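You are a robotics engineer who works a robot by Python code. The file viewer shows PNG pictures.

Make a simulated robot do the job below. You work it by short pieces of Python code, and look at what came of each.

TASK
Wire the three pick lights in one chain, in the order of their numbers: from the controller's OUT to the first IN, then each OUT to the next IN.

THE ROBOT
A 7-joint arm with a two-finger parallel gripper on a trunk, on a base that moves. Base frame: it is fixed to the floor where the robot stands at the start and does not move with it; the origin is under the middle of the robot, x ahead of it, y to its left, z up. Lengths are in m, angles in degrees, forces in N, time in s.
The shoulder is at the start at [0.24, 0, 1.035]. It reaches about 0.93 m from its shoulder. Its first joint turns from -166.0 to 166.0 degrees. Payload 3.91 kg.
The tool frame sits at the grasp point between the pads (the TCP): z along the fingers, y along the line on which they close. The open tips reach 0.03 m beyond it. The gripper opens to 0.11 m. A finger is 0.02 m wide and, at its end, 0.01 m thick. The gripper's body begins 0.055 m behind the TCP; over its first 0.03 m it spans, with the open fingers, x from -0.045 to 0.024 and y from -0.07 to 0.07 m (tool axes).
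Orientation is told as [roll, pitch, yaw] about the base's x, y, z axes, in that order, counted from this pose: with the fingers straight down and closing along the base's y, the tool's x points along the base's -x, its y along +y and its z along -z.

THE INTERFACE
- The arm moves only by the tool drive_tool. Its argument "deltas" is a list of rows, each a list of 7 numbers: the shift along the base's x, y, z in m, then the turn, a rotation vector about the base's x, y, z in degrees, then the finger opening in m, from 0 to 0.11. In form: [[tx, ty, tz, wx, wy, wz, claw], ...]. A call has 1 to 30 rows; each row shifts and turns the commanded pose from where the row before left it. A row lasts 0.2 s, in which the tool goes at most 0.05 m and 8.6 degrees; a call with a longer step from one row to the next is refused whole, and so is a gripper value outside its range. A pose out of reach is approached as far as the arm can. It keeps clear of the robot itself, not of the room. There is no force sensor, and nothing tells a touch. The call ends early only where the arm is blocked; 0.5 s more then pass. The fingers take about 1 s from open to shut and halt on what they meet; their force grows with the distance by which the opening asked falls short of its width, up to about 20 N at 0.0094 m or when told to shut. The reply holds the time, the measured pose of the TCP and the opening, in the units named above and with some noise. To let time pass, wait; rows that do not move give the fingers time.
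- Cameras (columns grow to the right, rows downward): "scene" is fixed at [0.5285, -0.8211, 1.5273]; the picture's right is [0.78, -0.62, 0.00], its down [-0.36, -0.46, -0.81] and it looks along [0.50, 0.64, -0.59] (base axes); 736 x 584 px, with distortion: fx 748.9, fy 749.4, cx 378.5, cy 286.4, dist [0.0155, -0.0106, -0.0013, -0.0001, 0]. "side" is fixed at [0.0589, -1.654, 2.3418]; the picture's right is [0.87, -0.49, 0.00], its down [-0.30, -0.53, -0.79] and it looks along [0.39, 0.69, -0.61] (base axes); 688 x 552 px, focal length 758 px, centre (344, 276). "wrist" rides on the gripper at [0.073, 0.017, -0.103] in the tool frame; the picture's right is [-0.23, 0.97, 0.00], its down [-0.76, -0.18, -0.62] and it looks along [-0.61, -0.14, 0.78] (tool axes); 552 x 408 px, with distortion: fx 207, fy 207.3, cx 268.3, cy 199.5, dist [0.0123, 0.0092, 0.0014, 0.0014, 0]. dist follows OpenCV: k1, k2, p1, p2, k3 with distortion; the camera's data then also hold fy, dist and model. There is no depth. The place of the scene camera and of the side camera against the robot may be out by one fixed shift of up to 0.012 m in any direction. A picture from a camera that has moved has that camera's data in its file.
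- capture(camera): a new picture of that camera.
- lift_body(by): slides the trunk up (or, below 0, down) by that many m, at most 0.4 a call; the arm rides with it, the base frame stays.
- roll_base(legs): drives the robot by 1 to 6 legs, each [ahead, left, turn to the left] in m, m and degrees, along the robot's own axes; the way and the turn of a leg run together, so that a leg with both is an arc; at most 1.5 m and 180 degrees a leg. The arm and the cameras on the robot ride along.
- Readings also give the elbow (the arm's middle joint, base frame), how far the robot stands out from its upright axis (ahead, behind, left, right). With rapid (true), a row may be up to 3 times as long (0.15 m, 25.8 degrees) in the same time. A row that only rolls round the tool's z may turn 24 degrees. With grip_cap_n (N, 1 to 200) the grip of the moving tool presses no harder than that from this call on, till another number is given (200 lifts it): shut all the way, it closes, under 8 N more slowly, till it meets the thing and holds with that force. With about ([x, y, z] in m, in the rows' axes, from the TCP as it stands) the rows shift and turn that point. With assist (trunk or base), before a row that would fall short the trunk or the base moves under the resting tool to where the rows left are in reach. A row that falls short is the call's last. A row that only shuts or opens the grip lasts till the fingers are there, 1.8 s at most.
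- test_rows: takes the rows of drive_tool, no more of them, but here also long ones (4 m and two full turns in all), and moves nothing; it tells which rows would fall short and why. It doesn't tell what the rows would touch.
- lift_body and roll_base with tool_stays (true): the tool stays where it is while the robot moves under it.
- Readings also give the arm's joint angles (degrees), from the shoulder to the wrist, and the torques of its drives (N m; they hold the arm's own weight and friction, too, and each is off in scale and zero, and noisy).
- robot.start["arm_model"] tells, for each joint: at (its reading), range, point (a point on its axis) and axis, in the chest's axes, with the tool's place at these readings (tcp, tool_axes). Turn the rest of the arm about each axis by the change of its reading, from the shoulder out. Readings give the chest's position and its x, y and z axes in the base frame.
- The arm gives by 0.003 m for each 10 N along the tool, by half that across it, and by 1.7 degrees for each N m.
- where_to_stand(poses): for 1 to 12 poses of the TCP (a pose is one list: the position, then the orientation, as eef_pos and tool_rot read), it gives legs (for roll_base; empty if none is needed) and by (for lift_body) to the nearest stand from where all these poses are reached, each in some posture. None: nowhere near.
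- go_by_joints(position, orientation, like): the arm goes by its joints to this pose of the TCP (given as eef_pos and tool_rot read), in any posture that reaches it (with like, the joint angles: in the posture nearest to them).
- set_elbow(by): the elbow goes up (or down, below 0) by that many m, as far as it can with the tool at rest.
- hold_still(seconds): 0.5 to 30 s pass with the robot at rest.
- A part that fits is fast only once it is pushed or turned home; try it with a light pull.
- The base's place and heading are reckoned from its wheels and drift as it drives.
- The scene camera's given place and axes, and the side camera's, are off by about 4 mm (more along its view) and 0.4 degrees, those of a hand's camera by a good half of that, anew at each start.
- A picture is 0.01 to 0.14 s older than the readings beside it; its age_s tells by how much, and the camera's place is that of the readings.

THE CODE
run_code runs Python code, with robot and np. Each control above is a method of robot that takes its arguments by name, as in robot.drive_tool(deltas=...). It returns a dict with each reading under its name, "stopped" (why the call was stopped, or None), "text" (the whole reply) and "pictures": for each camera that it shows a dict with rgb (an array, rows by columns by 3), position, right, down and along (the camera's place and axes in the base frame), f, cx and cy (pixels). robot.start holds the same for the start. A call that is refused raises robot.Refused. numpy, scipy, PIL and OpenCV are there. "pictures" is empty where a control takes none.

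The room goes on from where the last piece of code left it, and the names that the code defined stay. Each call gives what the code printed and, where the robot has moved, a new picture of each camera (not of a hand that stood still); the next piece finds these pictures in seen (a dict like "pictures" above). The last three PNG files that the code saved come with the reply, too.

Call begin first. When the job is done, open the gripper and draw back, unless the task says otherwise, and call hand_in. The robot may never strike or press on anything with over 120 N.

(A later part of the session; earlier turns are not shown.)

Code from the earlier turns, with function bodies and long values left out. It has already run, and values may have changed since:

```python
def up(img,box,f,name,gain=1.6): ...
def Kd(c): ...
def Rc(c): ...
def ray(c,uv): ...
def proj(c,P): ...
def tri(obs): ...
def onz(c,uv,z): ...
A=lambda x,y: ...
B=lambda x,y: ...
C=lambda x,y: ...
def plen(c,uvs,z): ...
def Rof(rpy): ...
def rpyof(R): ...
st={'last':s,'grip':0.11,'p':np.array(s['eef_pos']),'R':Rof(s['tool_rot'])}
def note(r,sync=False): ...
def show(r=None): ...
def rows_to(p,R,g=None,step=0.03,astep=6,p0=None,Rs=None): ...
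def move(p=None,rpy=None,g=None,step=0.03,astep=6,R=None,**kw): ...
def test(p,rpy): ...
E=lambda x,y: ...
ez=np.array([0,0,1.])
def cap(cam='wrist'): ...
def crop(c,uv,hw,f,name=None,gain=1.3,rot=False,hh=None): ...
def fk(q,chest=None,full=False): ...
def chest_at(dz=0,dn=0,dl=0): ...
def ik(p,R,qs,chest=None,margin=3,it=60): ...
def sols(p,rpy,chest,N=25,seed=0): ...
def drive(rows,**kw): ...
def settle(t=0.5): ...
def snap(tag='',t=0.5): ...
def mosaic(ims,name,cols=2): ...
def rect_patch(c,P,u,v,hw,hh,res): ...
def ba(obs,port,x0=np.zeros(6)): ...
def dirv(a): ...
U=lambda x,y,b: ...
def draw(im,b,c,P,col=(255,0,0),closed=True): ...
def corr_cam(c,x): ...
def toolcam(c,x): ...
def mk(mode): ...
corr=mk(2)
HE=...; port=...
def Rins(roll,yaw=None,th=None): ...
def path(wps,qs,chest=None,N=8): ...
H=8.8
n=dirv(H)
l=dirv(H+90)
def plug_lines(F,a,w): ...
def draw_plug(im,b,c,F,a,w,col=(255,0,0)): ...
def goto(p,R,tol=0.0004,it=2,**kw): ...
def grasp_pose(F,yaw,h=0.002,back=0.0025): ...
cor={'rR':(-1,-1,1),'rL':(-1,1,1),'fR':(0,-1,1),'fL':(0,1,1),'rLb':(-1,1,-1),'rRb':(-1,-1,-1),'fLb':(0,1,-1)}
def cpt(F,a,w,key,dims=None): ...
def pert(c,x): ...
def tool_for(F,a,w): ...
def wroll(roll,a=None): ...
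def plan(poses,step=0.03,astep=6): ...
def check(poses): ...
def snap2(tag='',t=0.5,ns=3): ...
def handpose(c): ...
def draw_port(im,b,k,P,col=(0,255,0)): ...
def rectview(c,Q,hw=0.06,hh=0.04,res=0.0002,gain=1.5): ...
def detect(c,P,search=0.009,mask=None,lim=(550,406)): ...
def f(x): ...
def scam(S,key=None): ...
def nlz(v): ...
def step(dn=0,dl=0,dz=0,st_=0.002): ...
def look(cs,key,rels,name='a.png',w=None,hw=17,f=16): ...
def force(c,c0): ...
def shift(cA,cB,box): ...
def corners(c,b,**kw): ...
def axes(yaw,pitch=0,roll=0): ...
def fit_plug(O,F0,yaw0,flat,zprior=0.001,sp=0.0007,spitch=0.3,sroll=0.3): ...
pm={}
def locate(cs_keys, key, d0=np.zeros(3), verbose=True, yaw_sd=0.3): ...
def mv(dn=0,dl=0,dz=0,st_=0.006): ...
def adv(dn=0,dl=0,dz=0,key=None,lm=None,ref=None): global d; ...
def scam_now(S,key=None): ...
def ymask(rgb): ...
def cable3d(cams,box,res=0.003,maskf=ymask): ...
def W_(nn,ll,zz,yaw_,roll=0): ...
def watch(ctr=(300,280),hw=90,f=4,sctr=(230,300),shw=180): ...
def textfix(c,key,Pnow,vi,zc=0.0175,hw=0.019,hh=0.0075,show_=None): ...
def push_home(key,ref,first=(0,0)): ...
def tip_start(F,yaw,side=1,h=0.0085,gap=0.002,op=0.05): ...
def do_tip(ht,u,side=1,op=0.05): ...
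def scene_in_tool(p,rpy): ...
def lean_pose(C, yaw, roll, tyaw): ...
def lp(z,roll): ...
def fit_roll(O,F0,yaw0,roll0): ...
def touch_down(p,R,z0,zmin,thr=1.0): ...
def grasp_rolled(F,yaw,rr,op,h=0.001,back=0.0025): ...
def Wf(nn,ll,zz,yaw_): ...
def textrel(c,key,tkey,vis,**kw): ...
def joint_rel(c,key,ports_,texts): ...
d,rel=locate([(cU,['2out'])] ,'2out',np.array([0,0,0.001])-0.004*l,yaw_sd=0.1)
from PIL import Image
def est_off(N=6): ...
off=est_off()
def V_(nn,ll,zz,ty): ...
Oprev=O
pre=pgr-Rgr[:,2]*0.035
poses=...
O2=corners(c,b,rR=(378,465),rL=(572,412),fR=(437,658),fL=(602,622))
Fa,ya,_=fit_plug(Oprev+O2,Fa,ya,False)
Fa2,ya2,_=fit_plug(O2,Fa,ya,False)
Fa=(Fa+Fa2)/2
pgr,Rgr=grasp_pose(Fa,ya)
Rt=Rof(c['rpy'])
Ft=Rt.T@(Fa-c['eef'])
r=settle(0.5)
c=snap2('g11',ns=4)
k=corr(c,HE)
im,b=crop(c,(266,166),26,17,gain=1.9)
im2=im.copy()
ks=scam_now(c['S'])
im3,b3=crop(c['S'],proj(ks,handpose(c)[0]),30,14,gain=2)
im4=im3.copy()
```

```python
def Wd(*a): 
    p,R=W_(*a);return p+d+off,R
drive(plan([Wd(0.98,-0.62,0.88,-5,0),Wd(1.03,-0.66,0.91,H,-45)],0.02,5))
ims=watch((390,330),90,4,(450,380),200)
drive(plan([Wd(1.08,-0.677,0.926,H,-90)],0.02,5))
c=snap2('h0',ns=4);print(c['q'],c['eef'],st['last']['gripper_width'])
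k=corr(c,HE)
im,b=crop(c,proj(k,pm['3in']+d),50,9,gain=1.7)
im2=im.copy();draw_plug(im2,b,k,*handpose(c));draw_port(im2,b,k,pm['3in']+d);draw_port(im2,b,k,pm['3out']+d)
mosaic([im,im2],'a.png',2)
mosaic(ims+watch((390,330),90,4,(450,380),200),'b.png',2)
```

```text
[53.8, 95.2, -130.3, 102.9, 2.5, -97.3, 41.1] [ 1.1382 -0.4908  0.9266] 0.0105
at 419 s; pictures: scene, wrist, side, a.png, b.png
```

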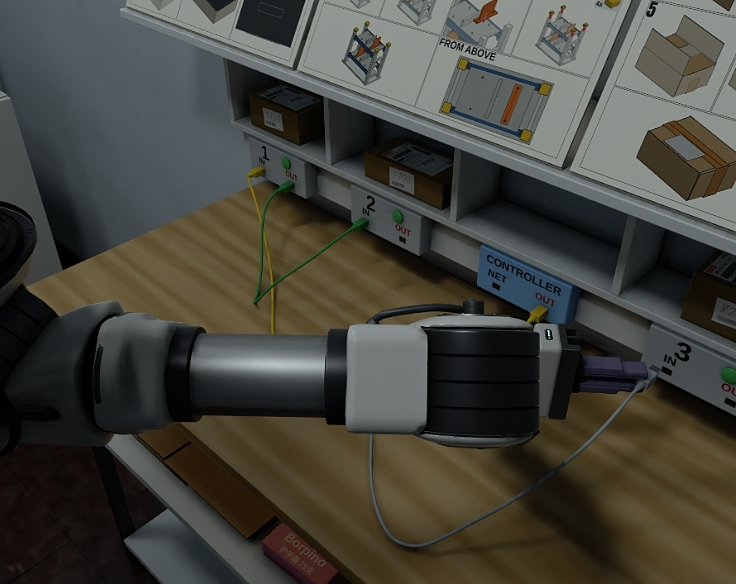

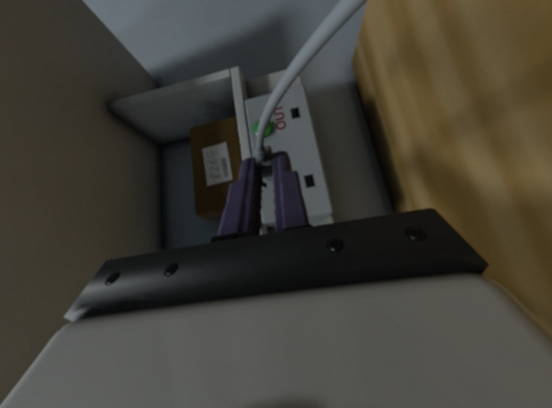

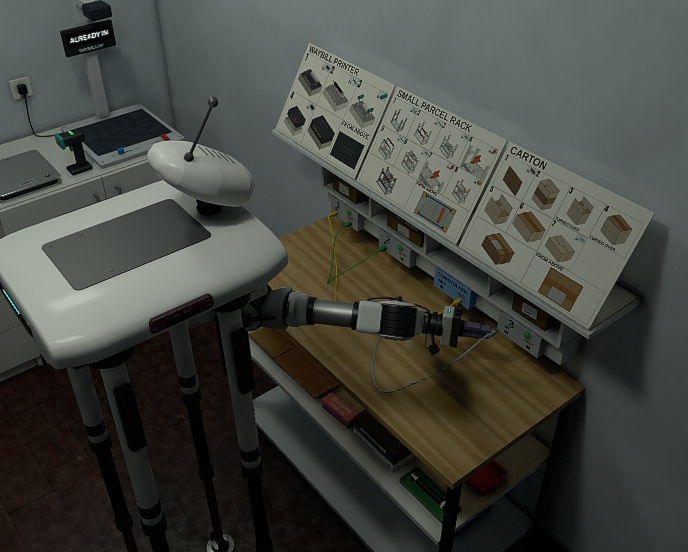

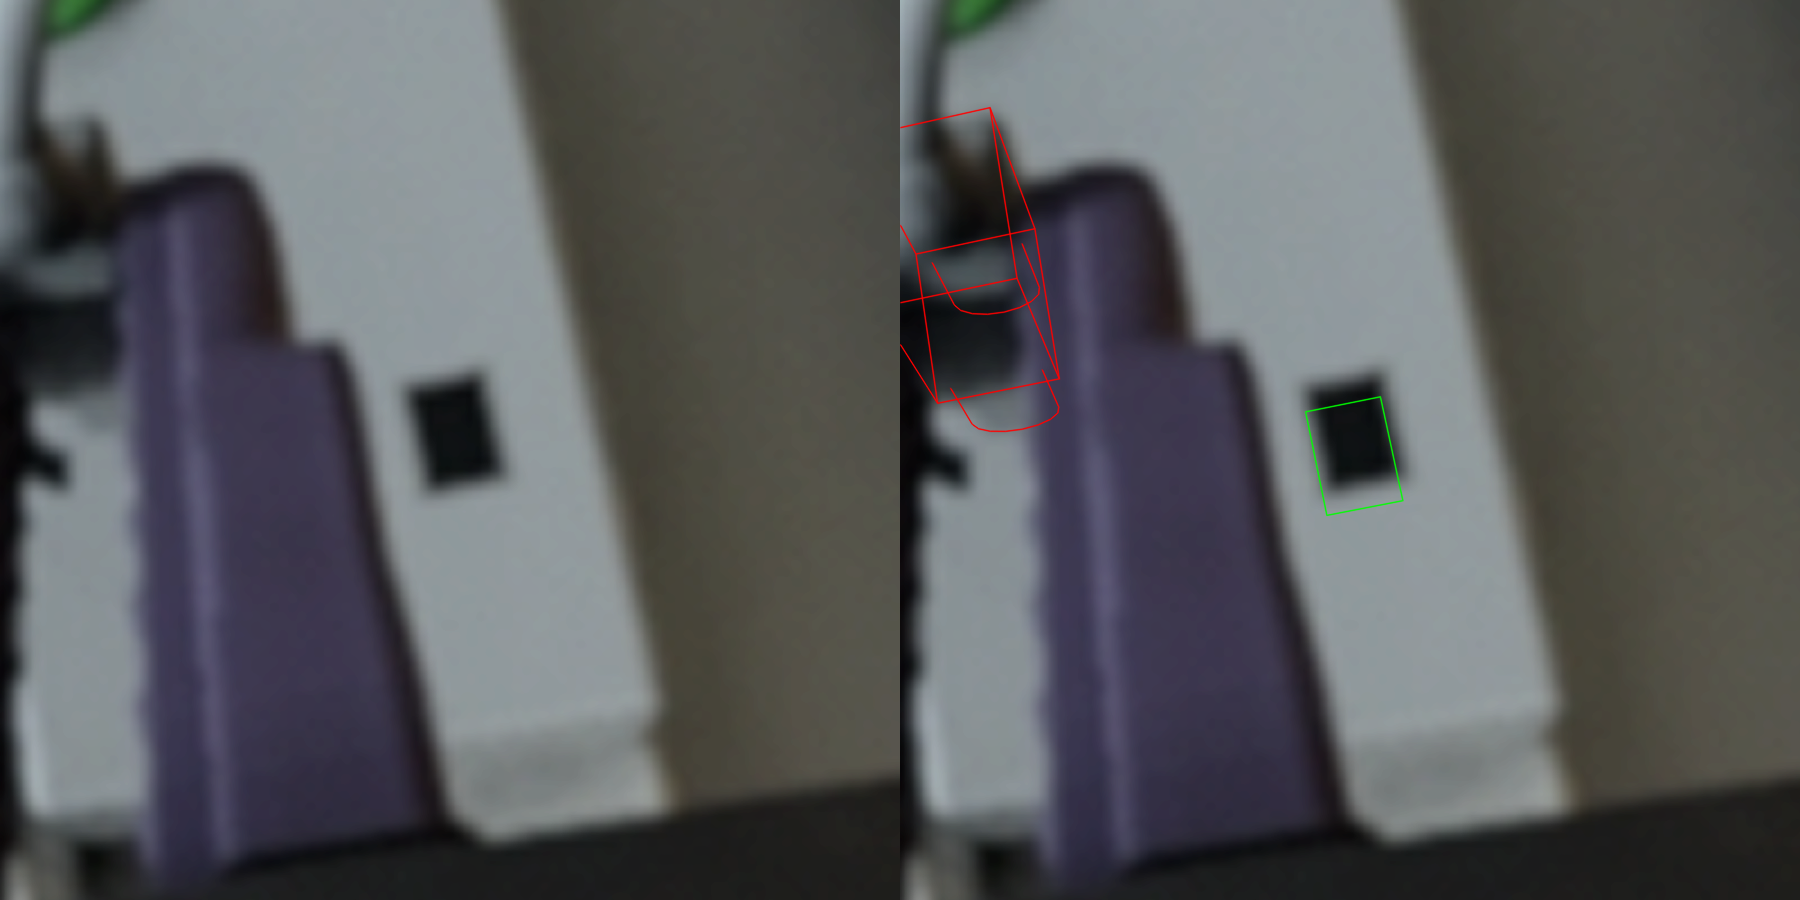

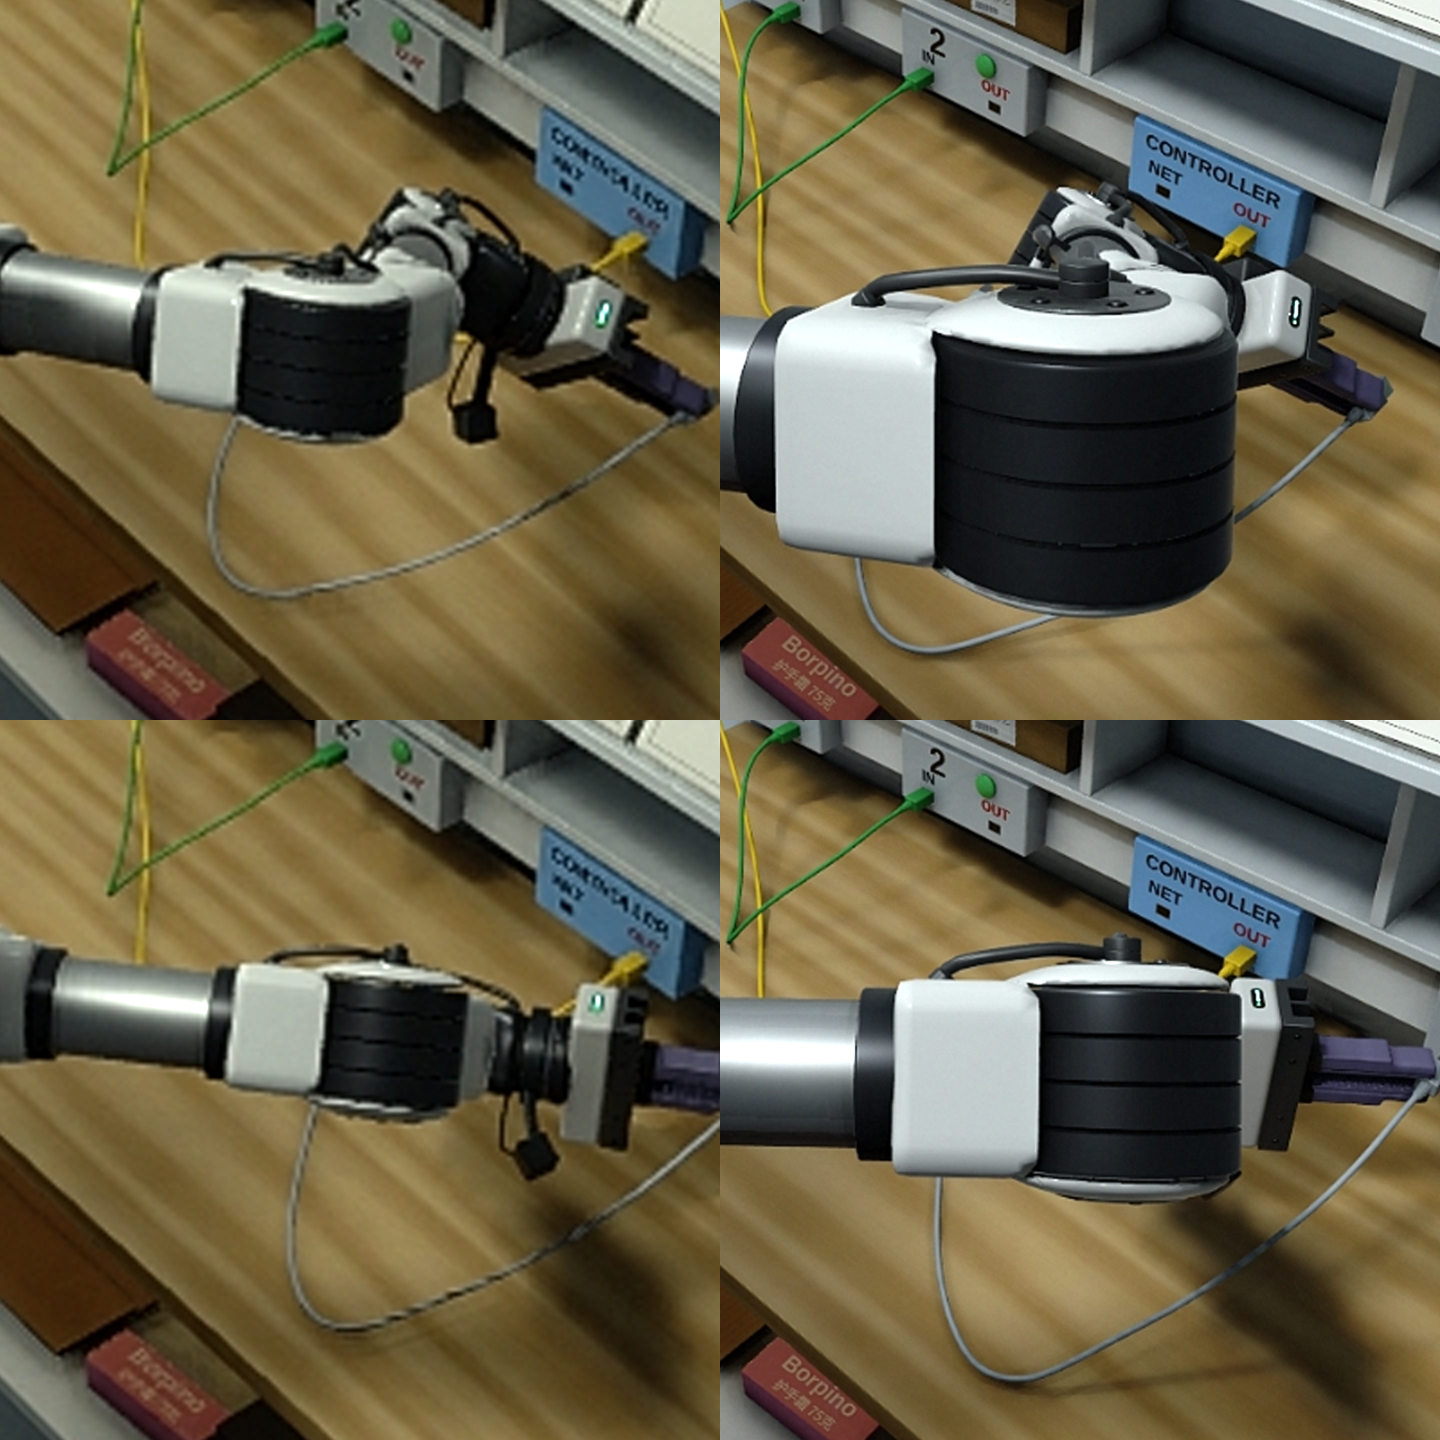

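```python
h0=c
d,rel=locate([(h0,['3in','3out'])],'3in',d+(-0.003)*l,yaw_sd=0.3)
mv(-35-rel[0],-rel[1],30-rel[2])
h1=snap2('h1',ns=4)
d,rel=locate([(h0,['3in','3out']),(h1,['3in','3out'])],'3in',d,yaw_sd=0.3)
k=corr(h1,HE)
im,b=crop(h1,(285,150),60,7,gain=1.7)
draw_plug(im,b,k,*handpose(h1));draw_port(im,b,k,pm['3in']+d);draw_port(im,b,k,pm['3out']+d)
ks=scam(h1['S'],'3in');im3,b3=crop(h1['S'],proj(ks,port['3in']-0.02*n),30,14,gain=2);draw_plug(im3,b3,ks,port['3in']+(rel[0]*n+rel[1]*l+rel[2]*ez)*1e-3,n,l);draw_port(im3,b3,ks,port['3in'])
mosaic([im,im3],'a.png',2);print(h1['q'],h1['rpy'],rpyof(st['R']))
```

```text
det 0 3in [-0.27  0.67  6.36  4.38] 0.019
  det 0 3out [1.83 0.77 6.25 4.34] 0.028
shift [-6.5842 -8.0532 -0.4205] yaw -0.013450567172339023 rms 0.2927158721386838 plug rel [-54.6693   0.2107  32.4263]
  det 0 3in [0.03 0.04 6.2  4.27] 0.019
  det 0 3out [0.07 0.14 6.1  4.23] 0.028
  det 1 3in [-0.72  1.43  6.17  4.43] 0.082
  det 1 3out [-0.64  1.17  6.22  4.38] 0.024
shift [-6.6865 -7.645  -1.0978] yaw -0.0028759034484523815 rms 0.45265734233839244 plug rel [-35.5262  -0.064   29.9183]
[52.0, 94.0, -129.6, 98.8, 2.8, -95.2, 40.2] [-89.6  -0.2  46.8] [-90.       0.      46.8961]
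at 421 s; pictures: scene, wrist, side, a.png
```

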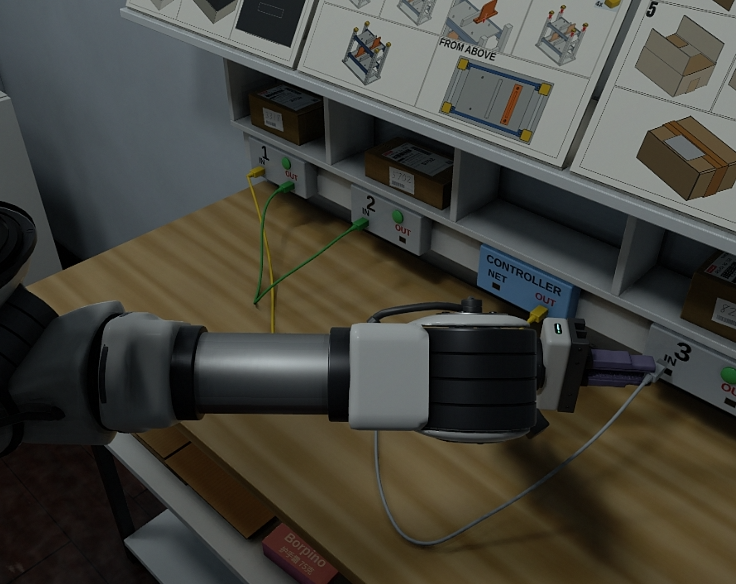

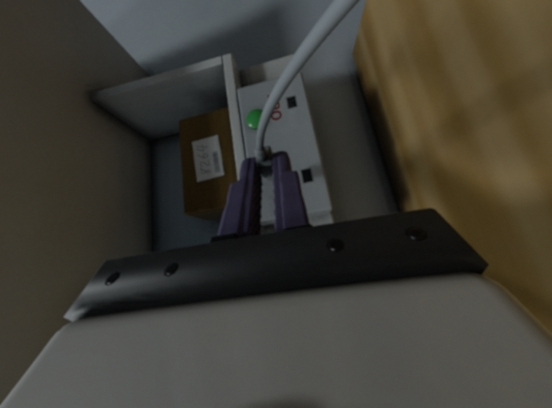

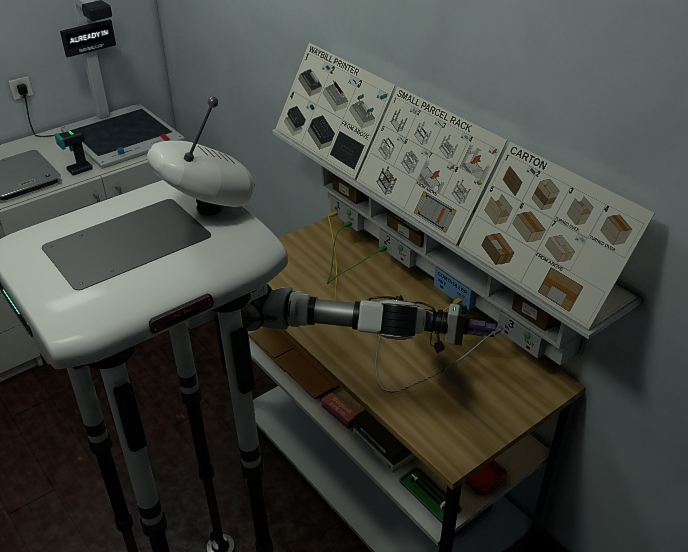

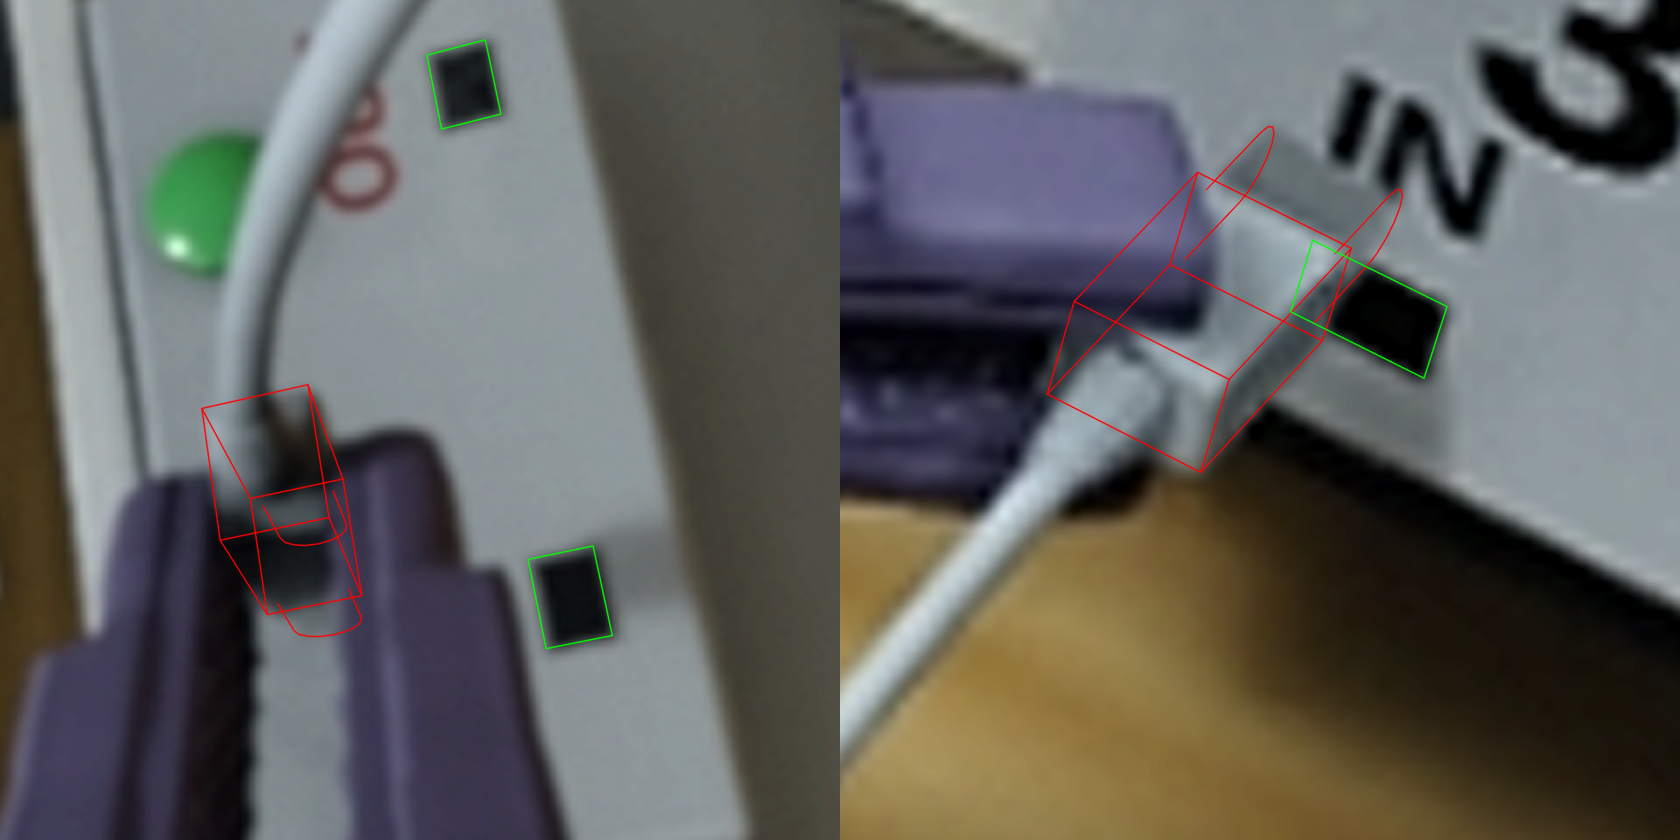

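```python
mv(0,-rel[1],-rel[2]*0.5);mv(8,0,-rel[2]*0.5);mv(-19-rel[0]-8,0,0)
h2=snap2('h2',ns=4)
_,rel=locate([(h2,['3out'])],'3in',d,yaw_sd=0.1)
print('reading rel',nlz(handpose(h2)[0]-pm['3in']-d)*1e3)
k=corr(h2,HE)
im,b=crop(h2,(265,140),60,7,gain=1.7)
draw_plug(im,b,k,*handpose(h2));draw_port(im,b,k,pm['3in']+d);draw_port(im,b,k,pm['3out']+d)
ks=scam(h2['S'],'3in');im3,b3=crop(h2['S'],proj(ks,port['3in']-0.015*n),21,20,gain=2);im4=im3.copy();draw_plug(im3,b3,ks,port['3in']+(rel[0]*n+rel[1]*l+rel[2]*ez)*1e-3,n,l);draw_port(im3,b3,ks,port['3in'])
mosaic([im,im3,im4],'a.png',3);print(h2['q'],h2['rpy'],rpyof(st['R']))
```

```text
det 0 3out [-0.76 -0.53  6.06  4.03] 0.081
shift [-5.541  -7.7936 -0.401 ] yaw -0.0007688125846241686 rms 0.2834259440398066 plug rel [-19.2991  -0.1239  -0.4339]
reading rel [-18.1746  -0.3018   0.225 ]
[51.2, 88.6, -127.9, 92.8, -0.9, -93.3, 38.1] [-89.7  -0.2  46.8] [-90.       0.      46.8961]
at 424 s; pictures: scene, wrist, side
```

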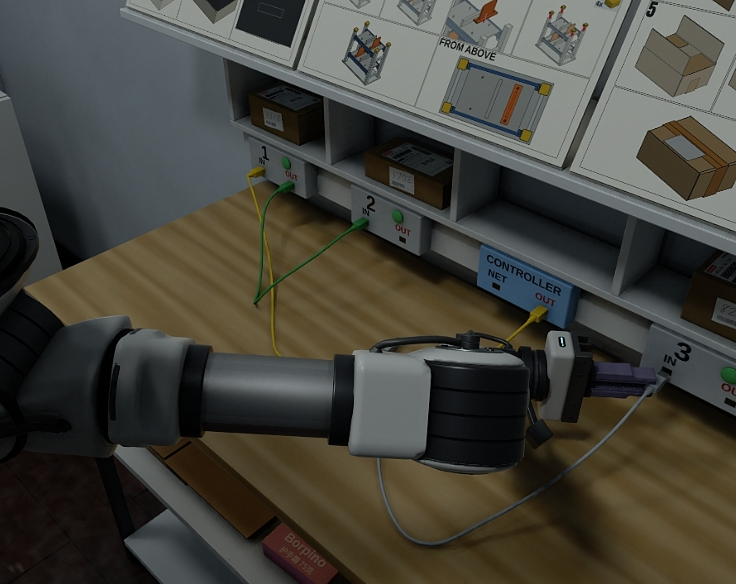

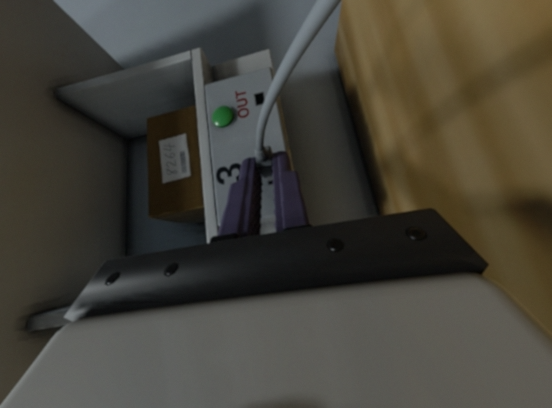

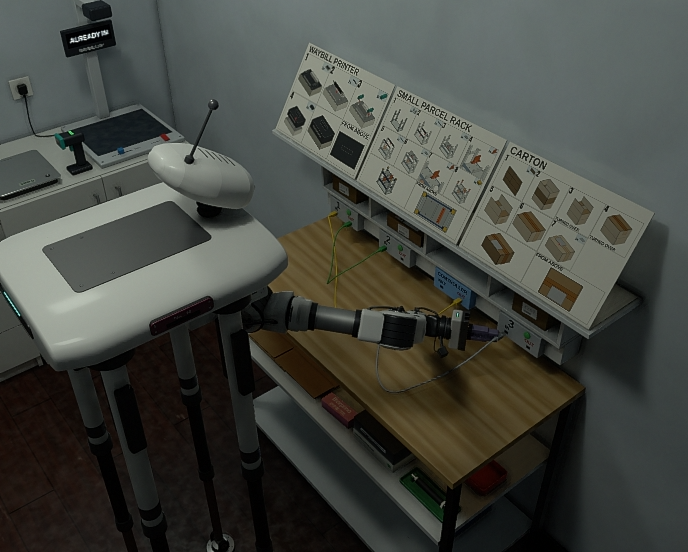

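```python
mosaic([im3,im4],'a.png',2);Image.fromarray(im).save('b.png')
print('text rel',textrel(h2,'3in','3out',[10]))
for vi in [0,2,4]:
    try: print(textfix(h2,'2out',pm['3out']+d,vi))
    except Exception as e: print(e)
```

```text
text rel [-18.1746  -1.2503   0.2543   0.9773]
(array([-0.0002,  0.001 , -0.0001]), 0.979514467478903)
(array([-0.0002,  0.0013, -0.0001]), 0.9814462460191313)
(array([-0.0001,  0.001 ,  0.0001]), 0.9835753676485446)
at 424 s; pictures: a.png, b.png
```

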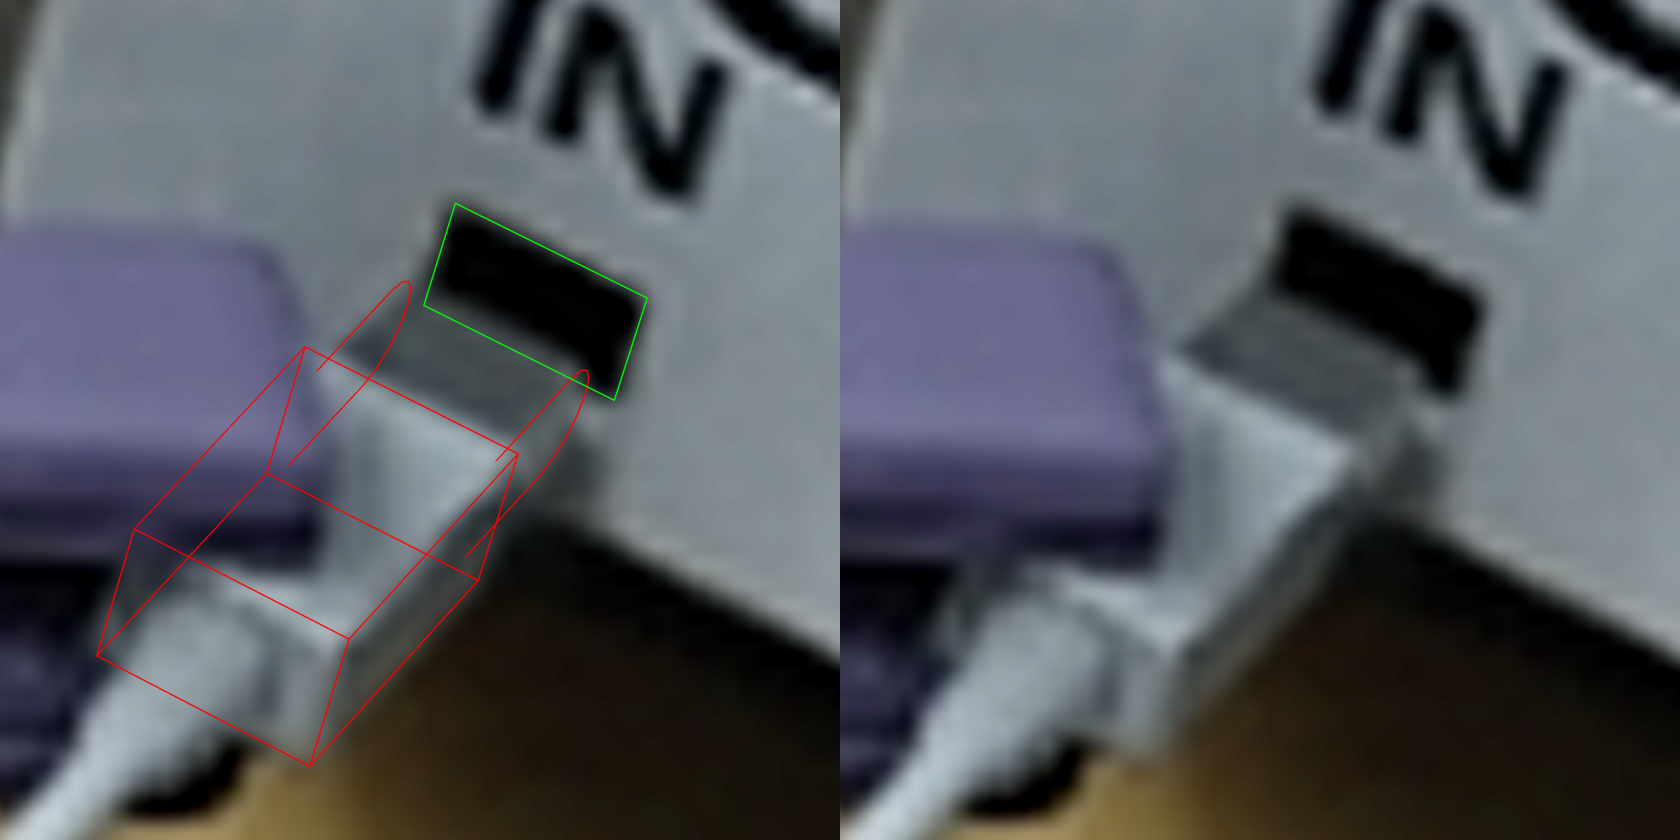

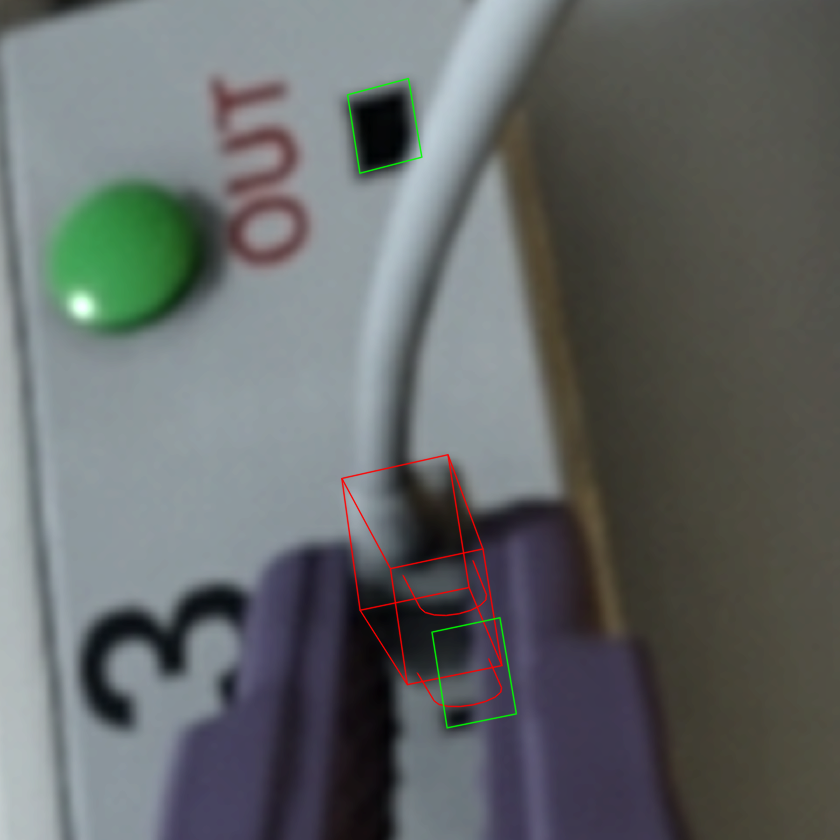

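```python
ref=adv(3,0.4,0.1,key='3in')
cs=[]
for i in range(4):
    x=adv(2,key='3in',ref=ref);cs.append(x)
    if x['F'][0]>7: break
ims=[]
for x in [ref,cs[1] if len(cs)>1 else cs[0],cs[-1]]:
    ks=scam(x['S'],'3in');ims.append(crop(x['S'],proj(ks,port['3in']-0.012*n),18,16,gain=2)[0])
for x in [ref,cs[1] if len(cs)>1 else cs[0],cs[-1]]:
    ims.append(crop(x,(268,168),36,8,gain=2)[0])
mosaic(ims,'a.png',3)
```

```text
step 3 0.4 0.1 F [0. 0. 0.] w 0.0105 | meas rel [-14.9122   0.5086   0.025 ]
step 2 0 0 F [ 0.1 -0.2 -0.1] w 0.0105 | meas rel [-14.3486   1.5345   1.125 ]
step 2 0 0 F [ 0.2 -0.3 -0.2] w 0.0105 | meas rel [-12.0228   0.8708  -0.075 ]
step 2 0 0 F [ 1.1  1.6 -1.1] w 0.0105 | meas rel [-11.1769  -0.3861  -0.2282]
step 2 0 0 F [ 3.1  0.8 -0.3] w 0.0105 | meas rel [-9.6189 -0.1222  0.3587]
at 430 s; pictures: scene, wrist, side, a.png
```

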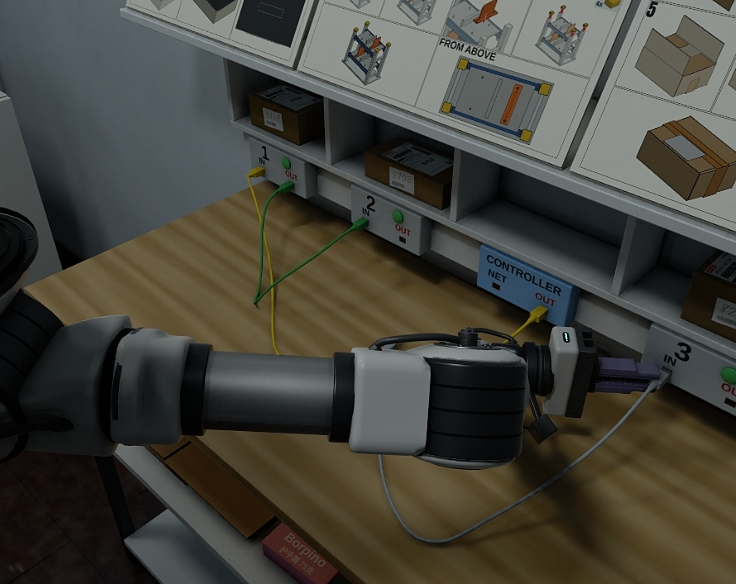

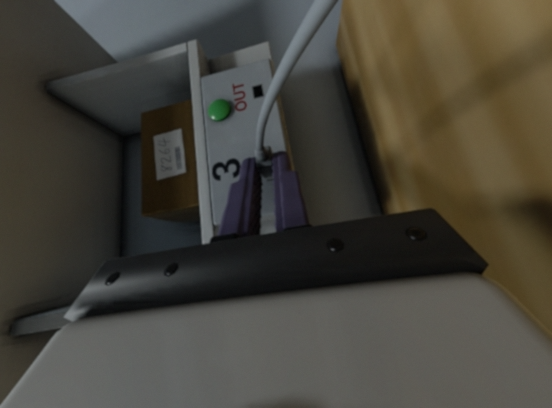

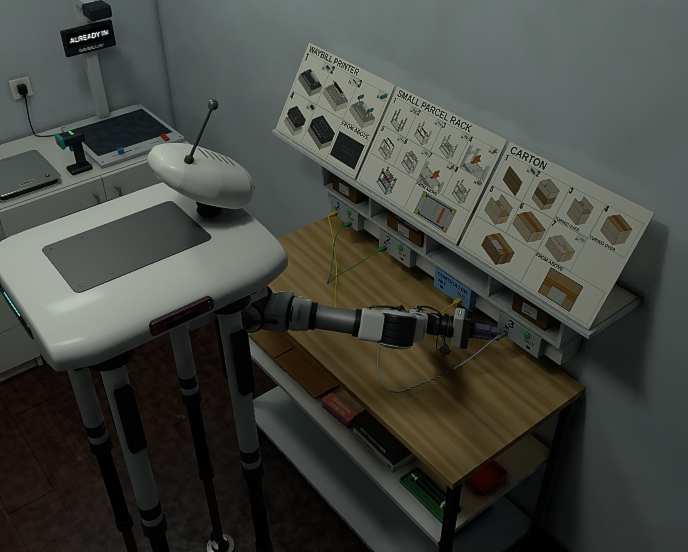

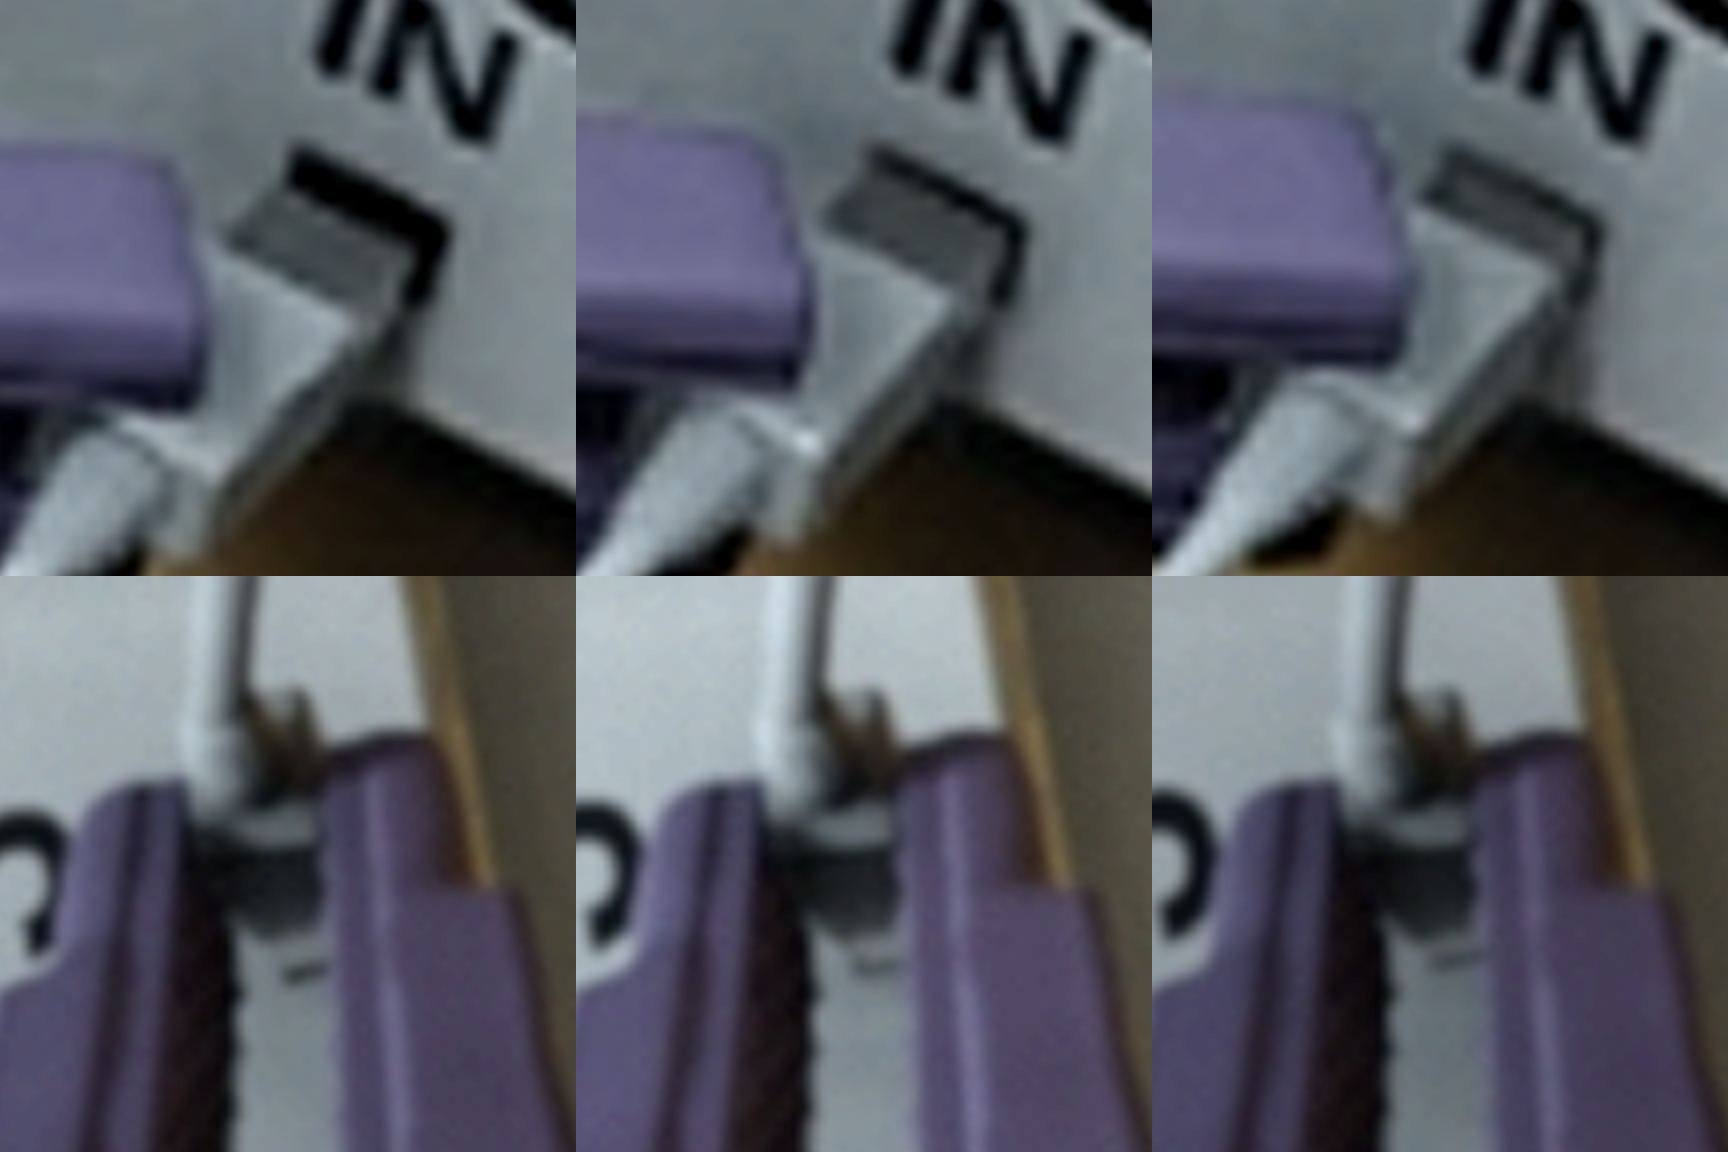

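```python
cs=push_home('3in',ref,(-0.3,0))
ims=[]
for x in [cs[len(cs)//2],cs[-2],cs[-1]]:
    ks=scam(x['S'],'3in');im,bs=crop(x['S'],proj(ks,port['3in']-0.012*n),18,16,gain=2);
    if x is cs[-1]: draw_plug(im,bs,ks,port['3in'],n,l)
    ims.append(im)
for x in [cs[len(cs)//2],cs[-2],cs[-1]]:
    ims.append(crop(x,(268,168),36,8,gain=2)[0])
mosaic(ims,'a.png',3)
```

```text
step 2 -0.3 0 F [ 2.2  0.8 -1.8] w 0.0105 | meas rel [-6.2338  0.1621 -0.2956]
step 2 0 0 F [ 4.2  0.7 -0.4] w 0.0105 | meas rel [-6.1338  0.3934  0.1381]
step 2 0 0 F [ 7.2  0.4 -0.4] w 0.0105 | meas rel [-5.1884  0.6803  0.925 ]
step 2 0 0 F [ 9.2  0.2 -0.3] w 0.0105 | meas rel [-5.0126 -0.9791  0.3381]
step 2 0 0 F [ 7.1  0.1 -0.4] w 0.0105 | meas rel [-0.1569  0.2611 -0.5218]
step 2 0 0 F [ 8.6  0.3 -0.3] w 0.0105 | meas rel [ 0.1631 -0.0485  0.1782]
step 2 0 0 F [11.8 -0.  -0.1] w 0.0105 | meas rel [ 0.2319 -0.0147  0.1119]
step 2 0 0 F [17.7 -0.6 -0. ] w 0.0105 | meas rel [0.2967 0.049  0.1913]
at 438 s; pictures: scene, wrist, side, a.png
```

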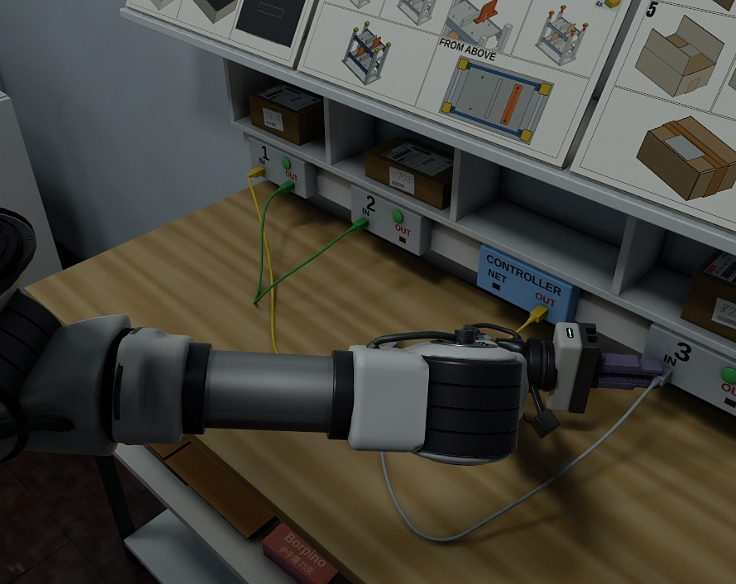

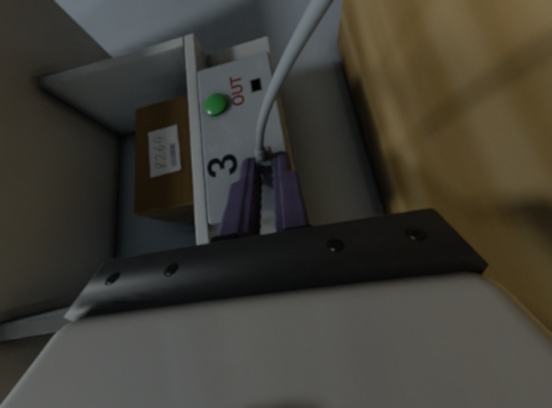

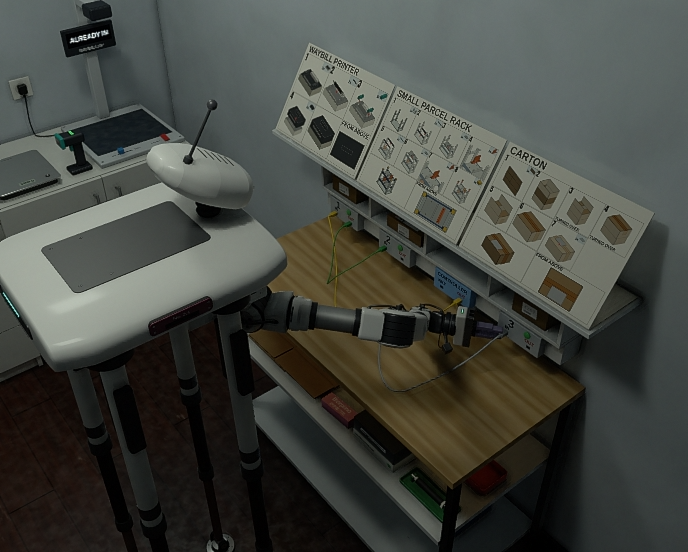

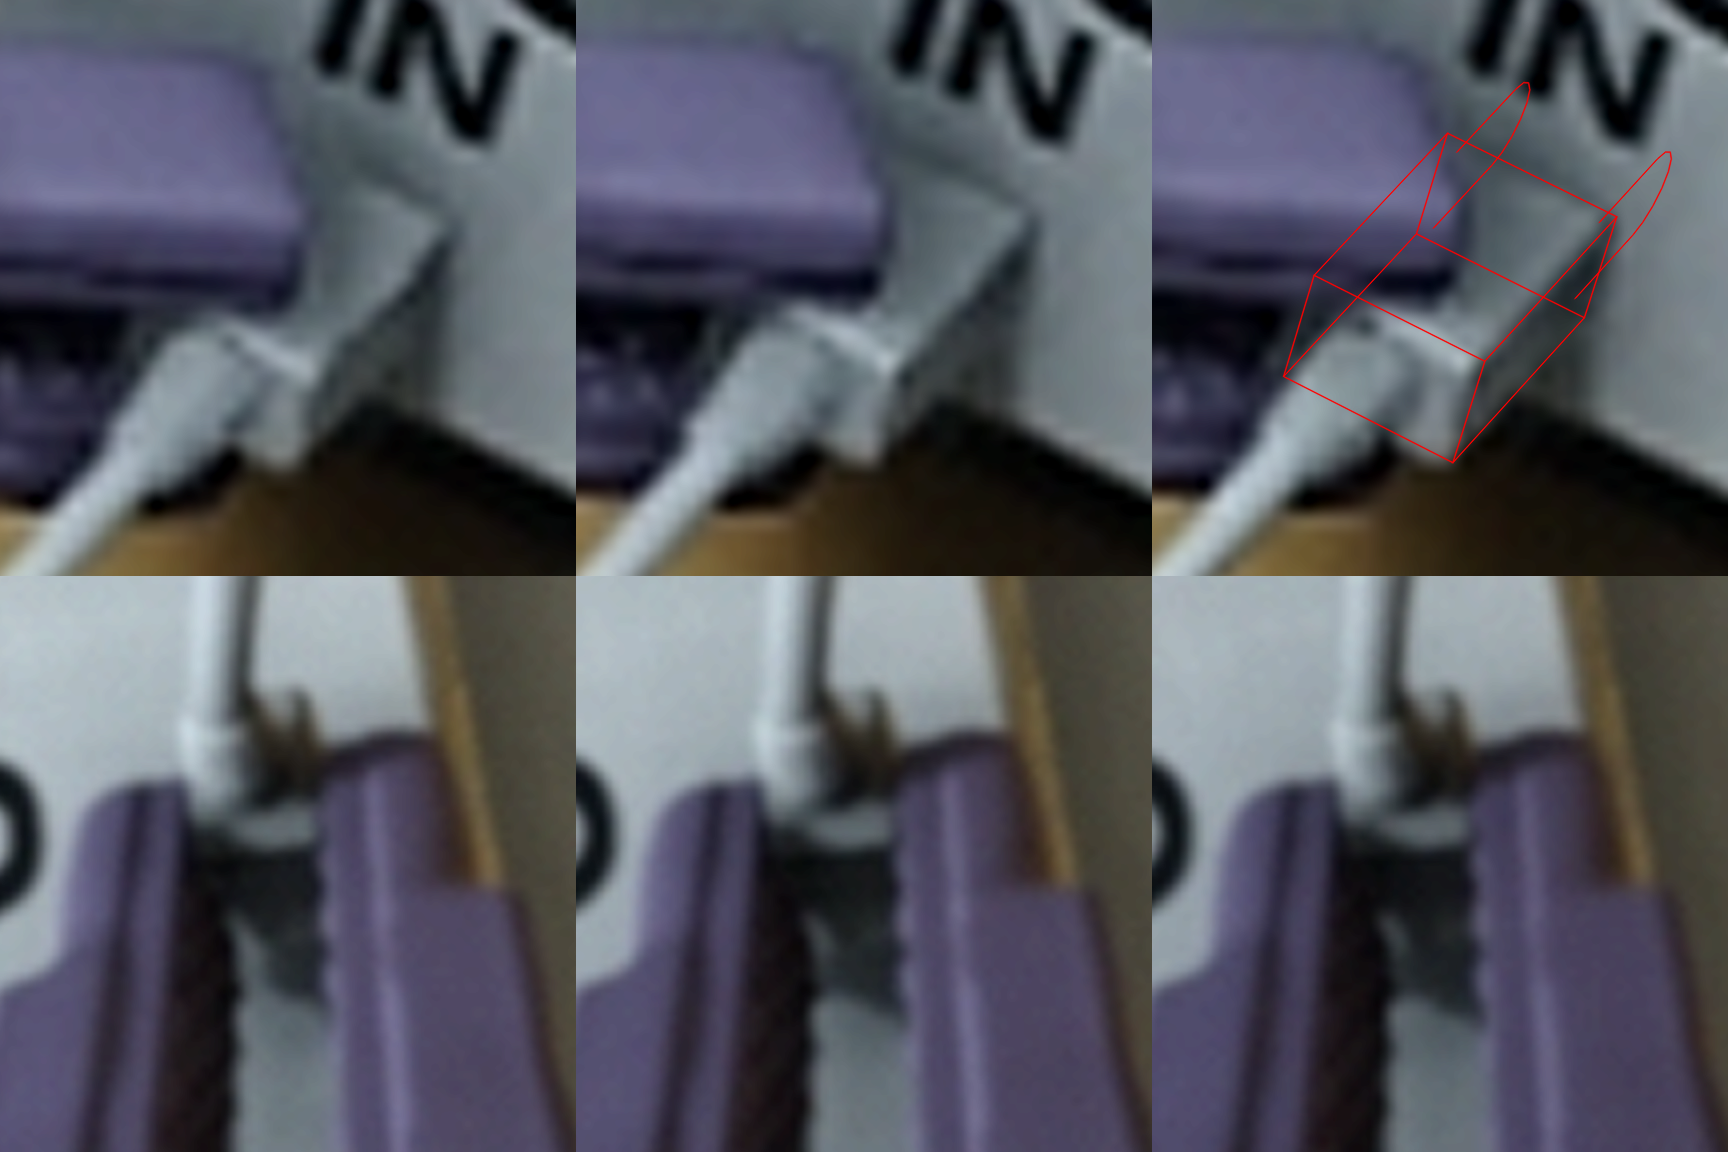

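```python
x1=adv(-7.5,key='3in',ref=ref)
x2=adv(-2.2,key='3in',ref=ref)
x3=adv(2.0,key='3in',ref=ref)
ims=[]
for x in [x1,x2,x3]:
    ks=scam(x['S'],'3in');im,bs=crop(x['S'],proj(ks,port['3in']-0.012*n),18,16,gain=2);draw_plug(im,bs,ks,port['3in'],n,l);ims.append(im)
mosaic(ims,'a.png',3)
```

```text
step -7.5 0 0 F [ 3.   0.7 -1.1] w 0.0105 | meas rel [ 0.1969 -0.1248  0.125 ]
step -2.2 0 0 F [-2.4  0.5 -0.8] w 0.0105 | meas rel [ 0.2437 -0.1016  0.0587]
step 2.0 0 0 F [ 0.  -0.4 -0.5] w 0.0105 | meas rel [ 0.1997 -0.1528  0.0587]
at 441 s; pictures: scene, wrist, side, a.png
```

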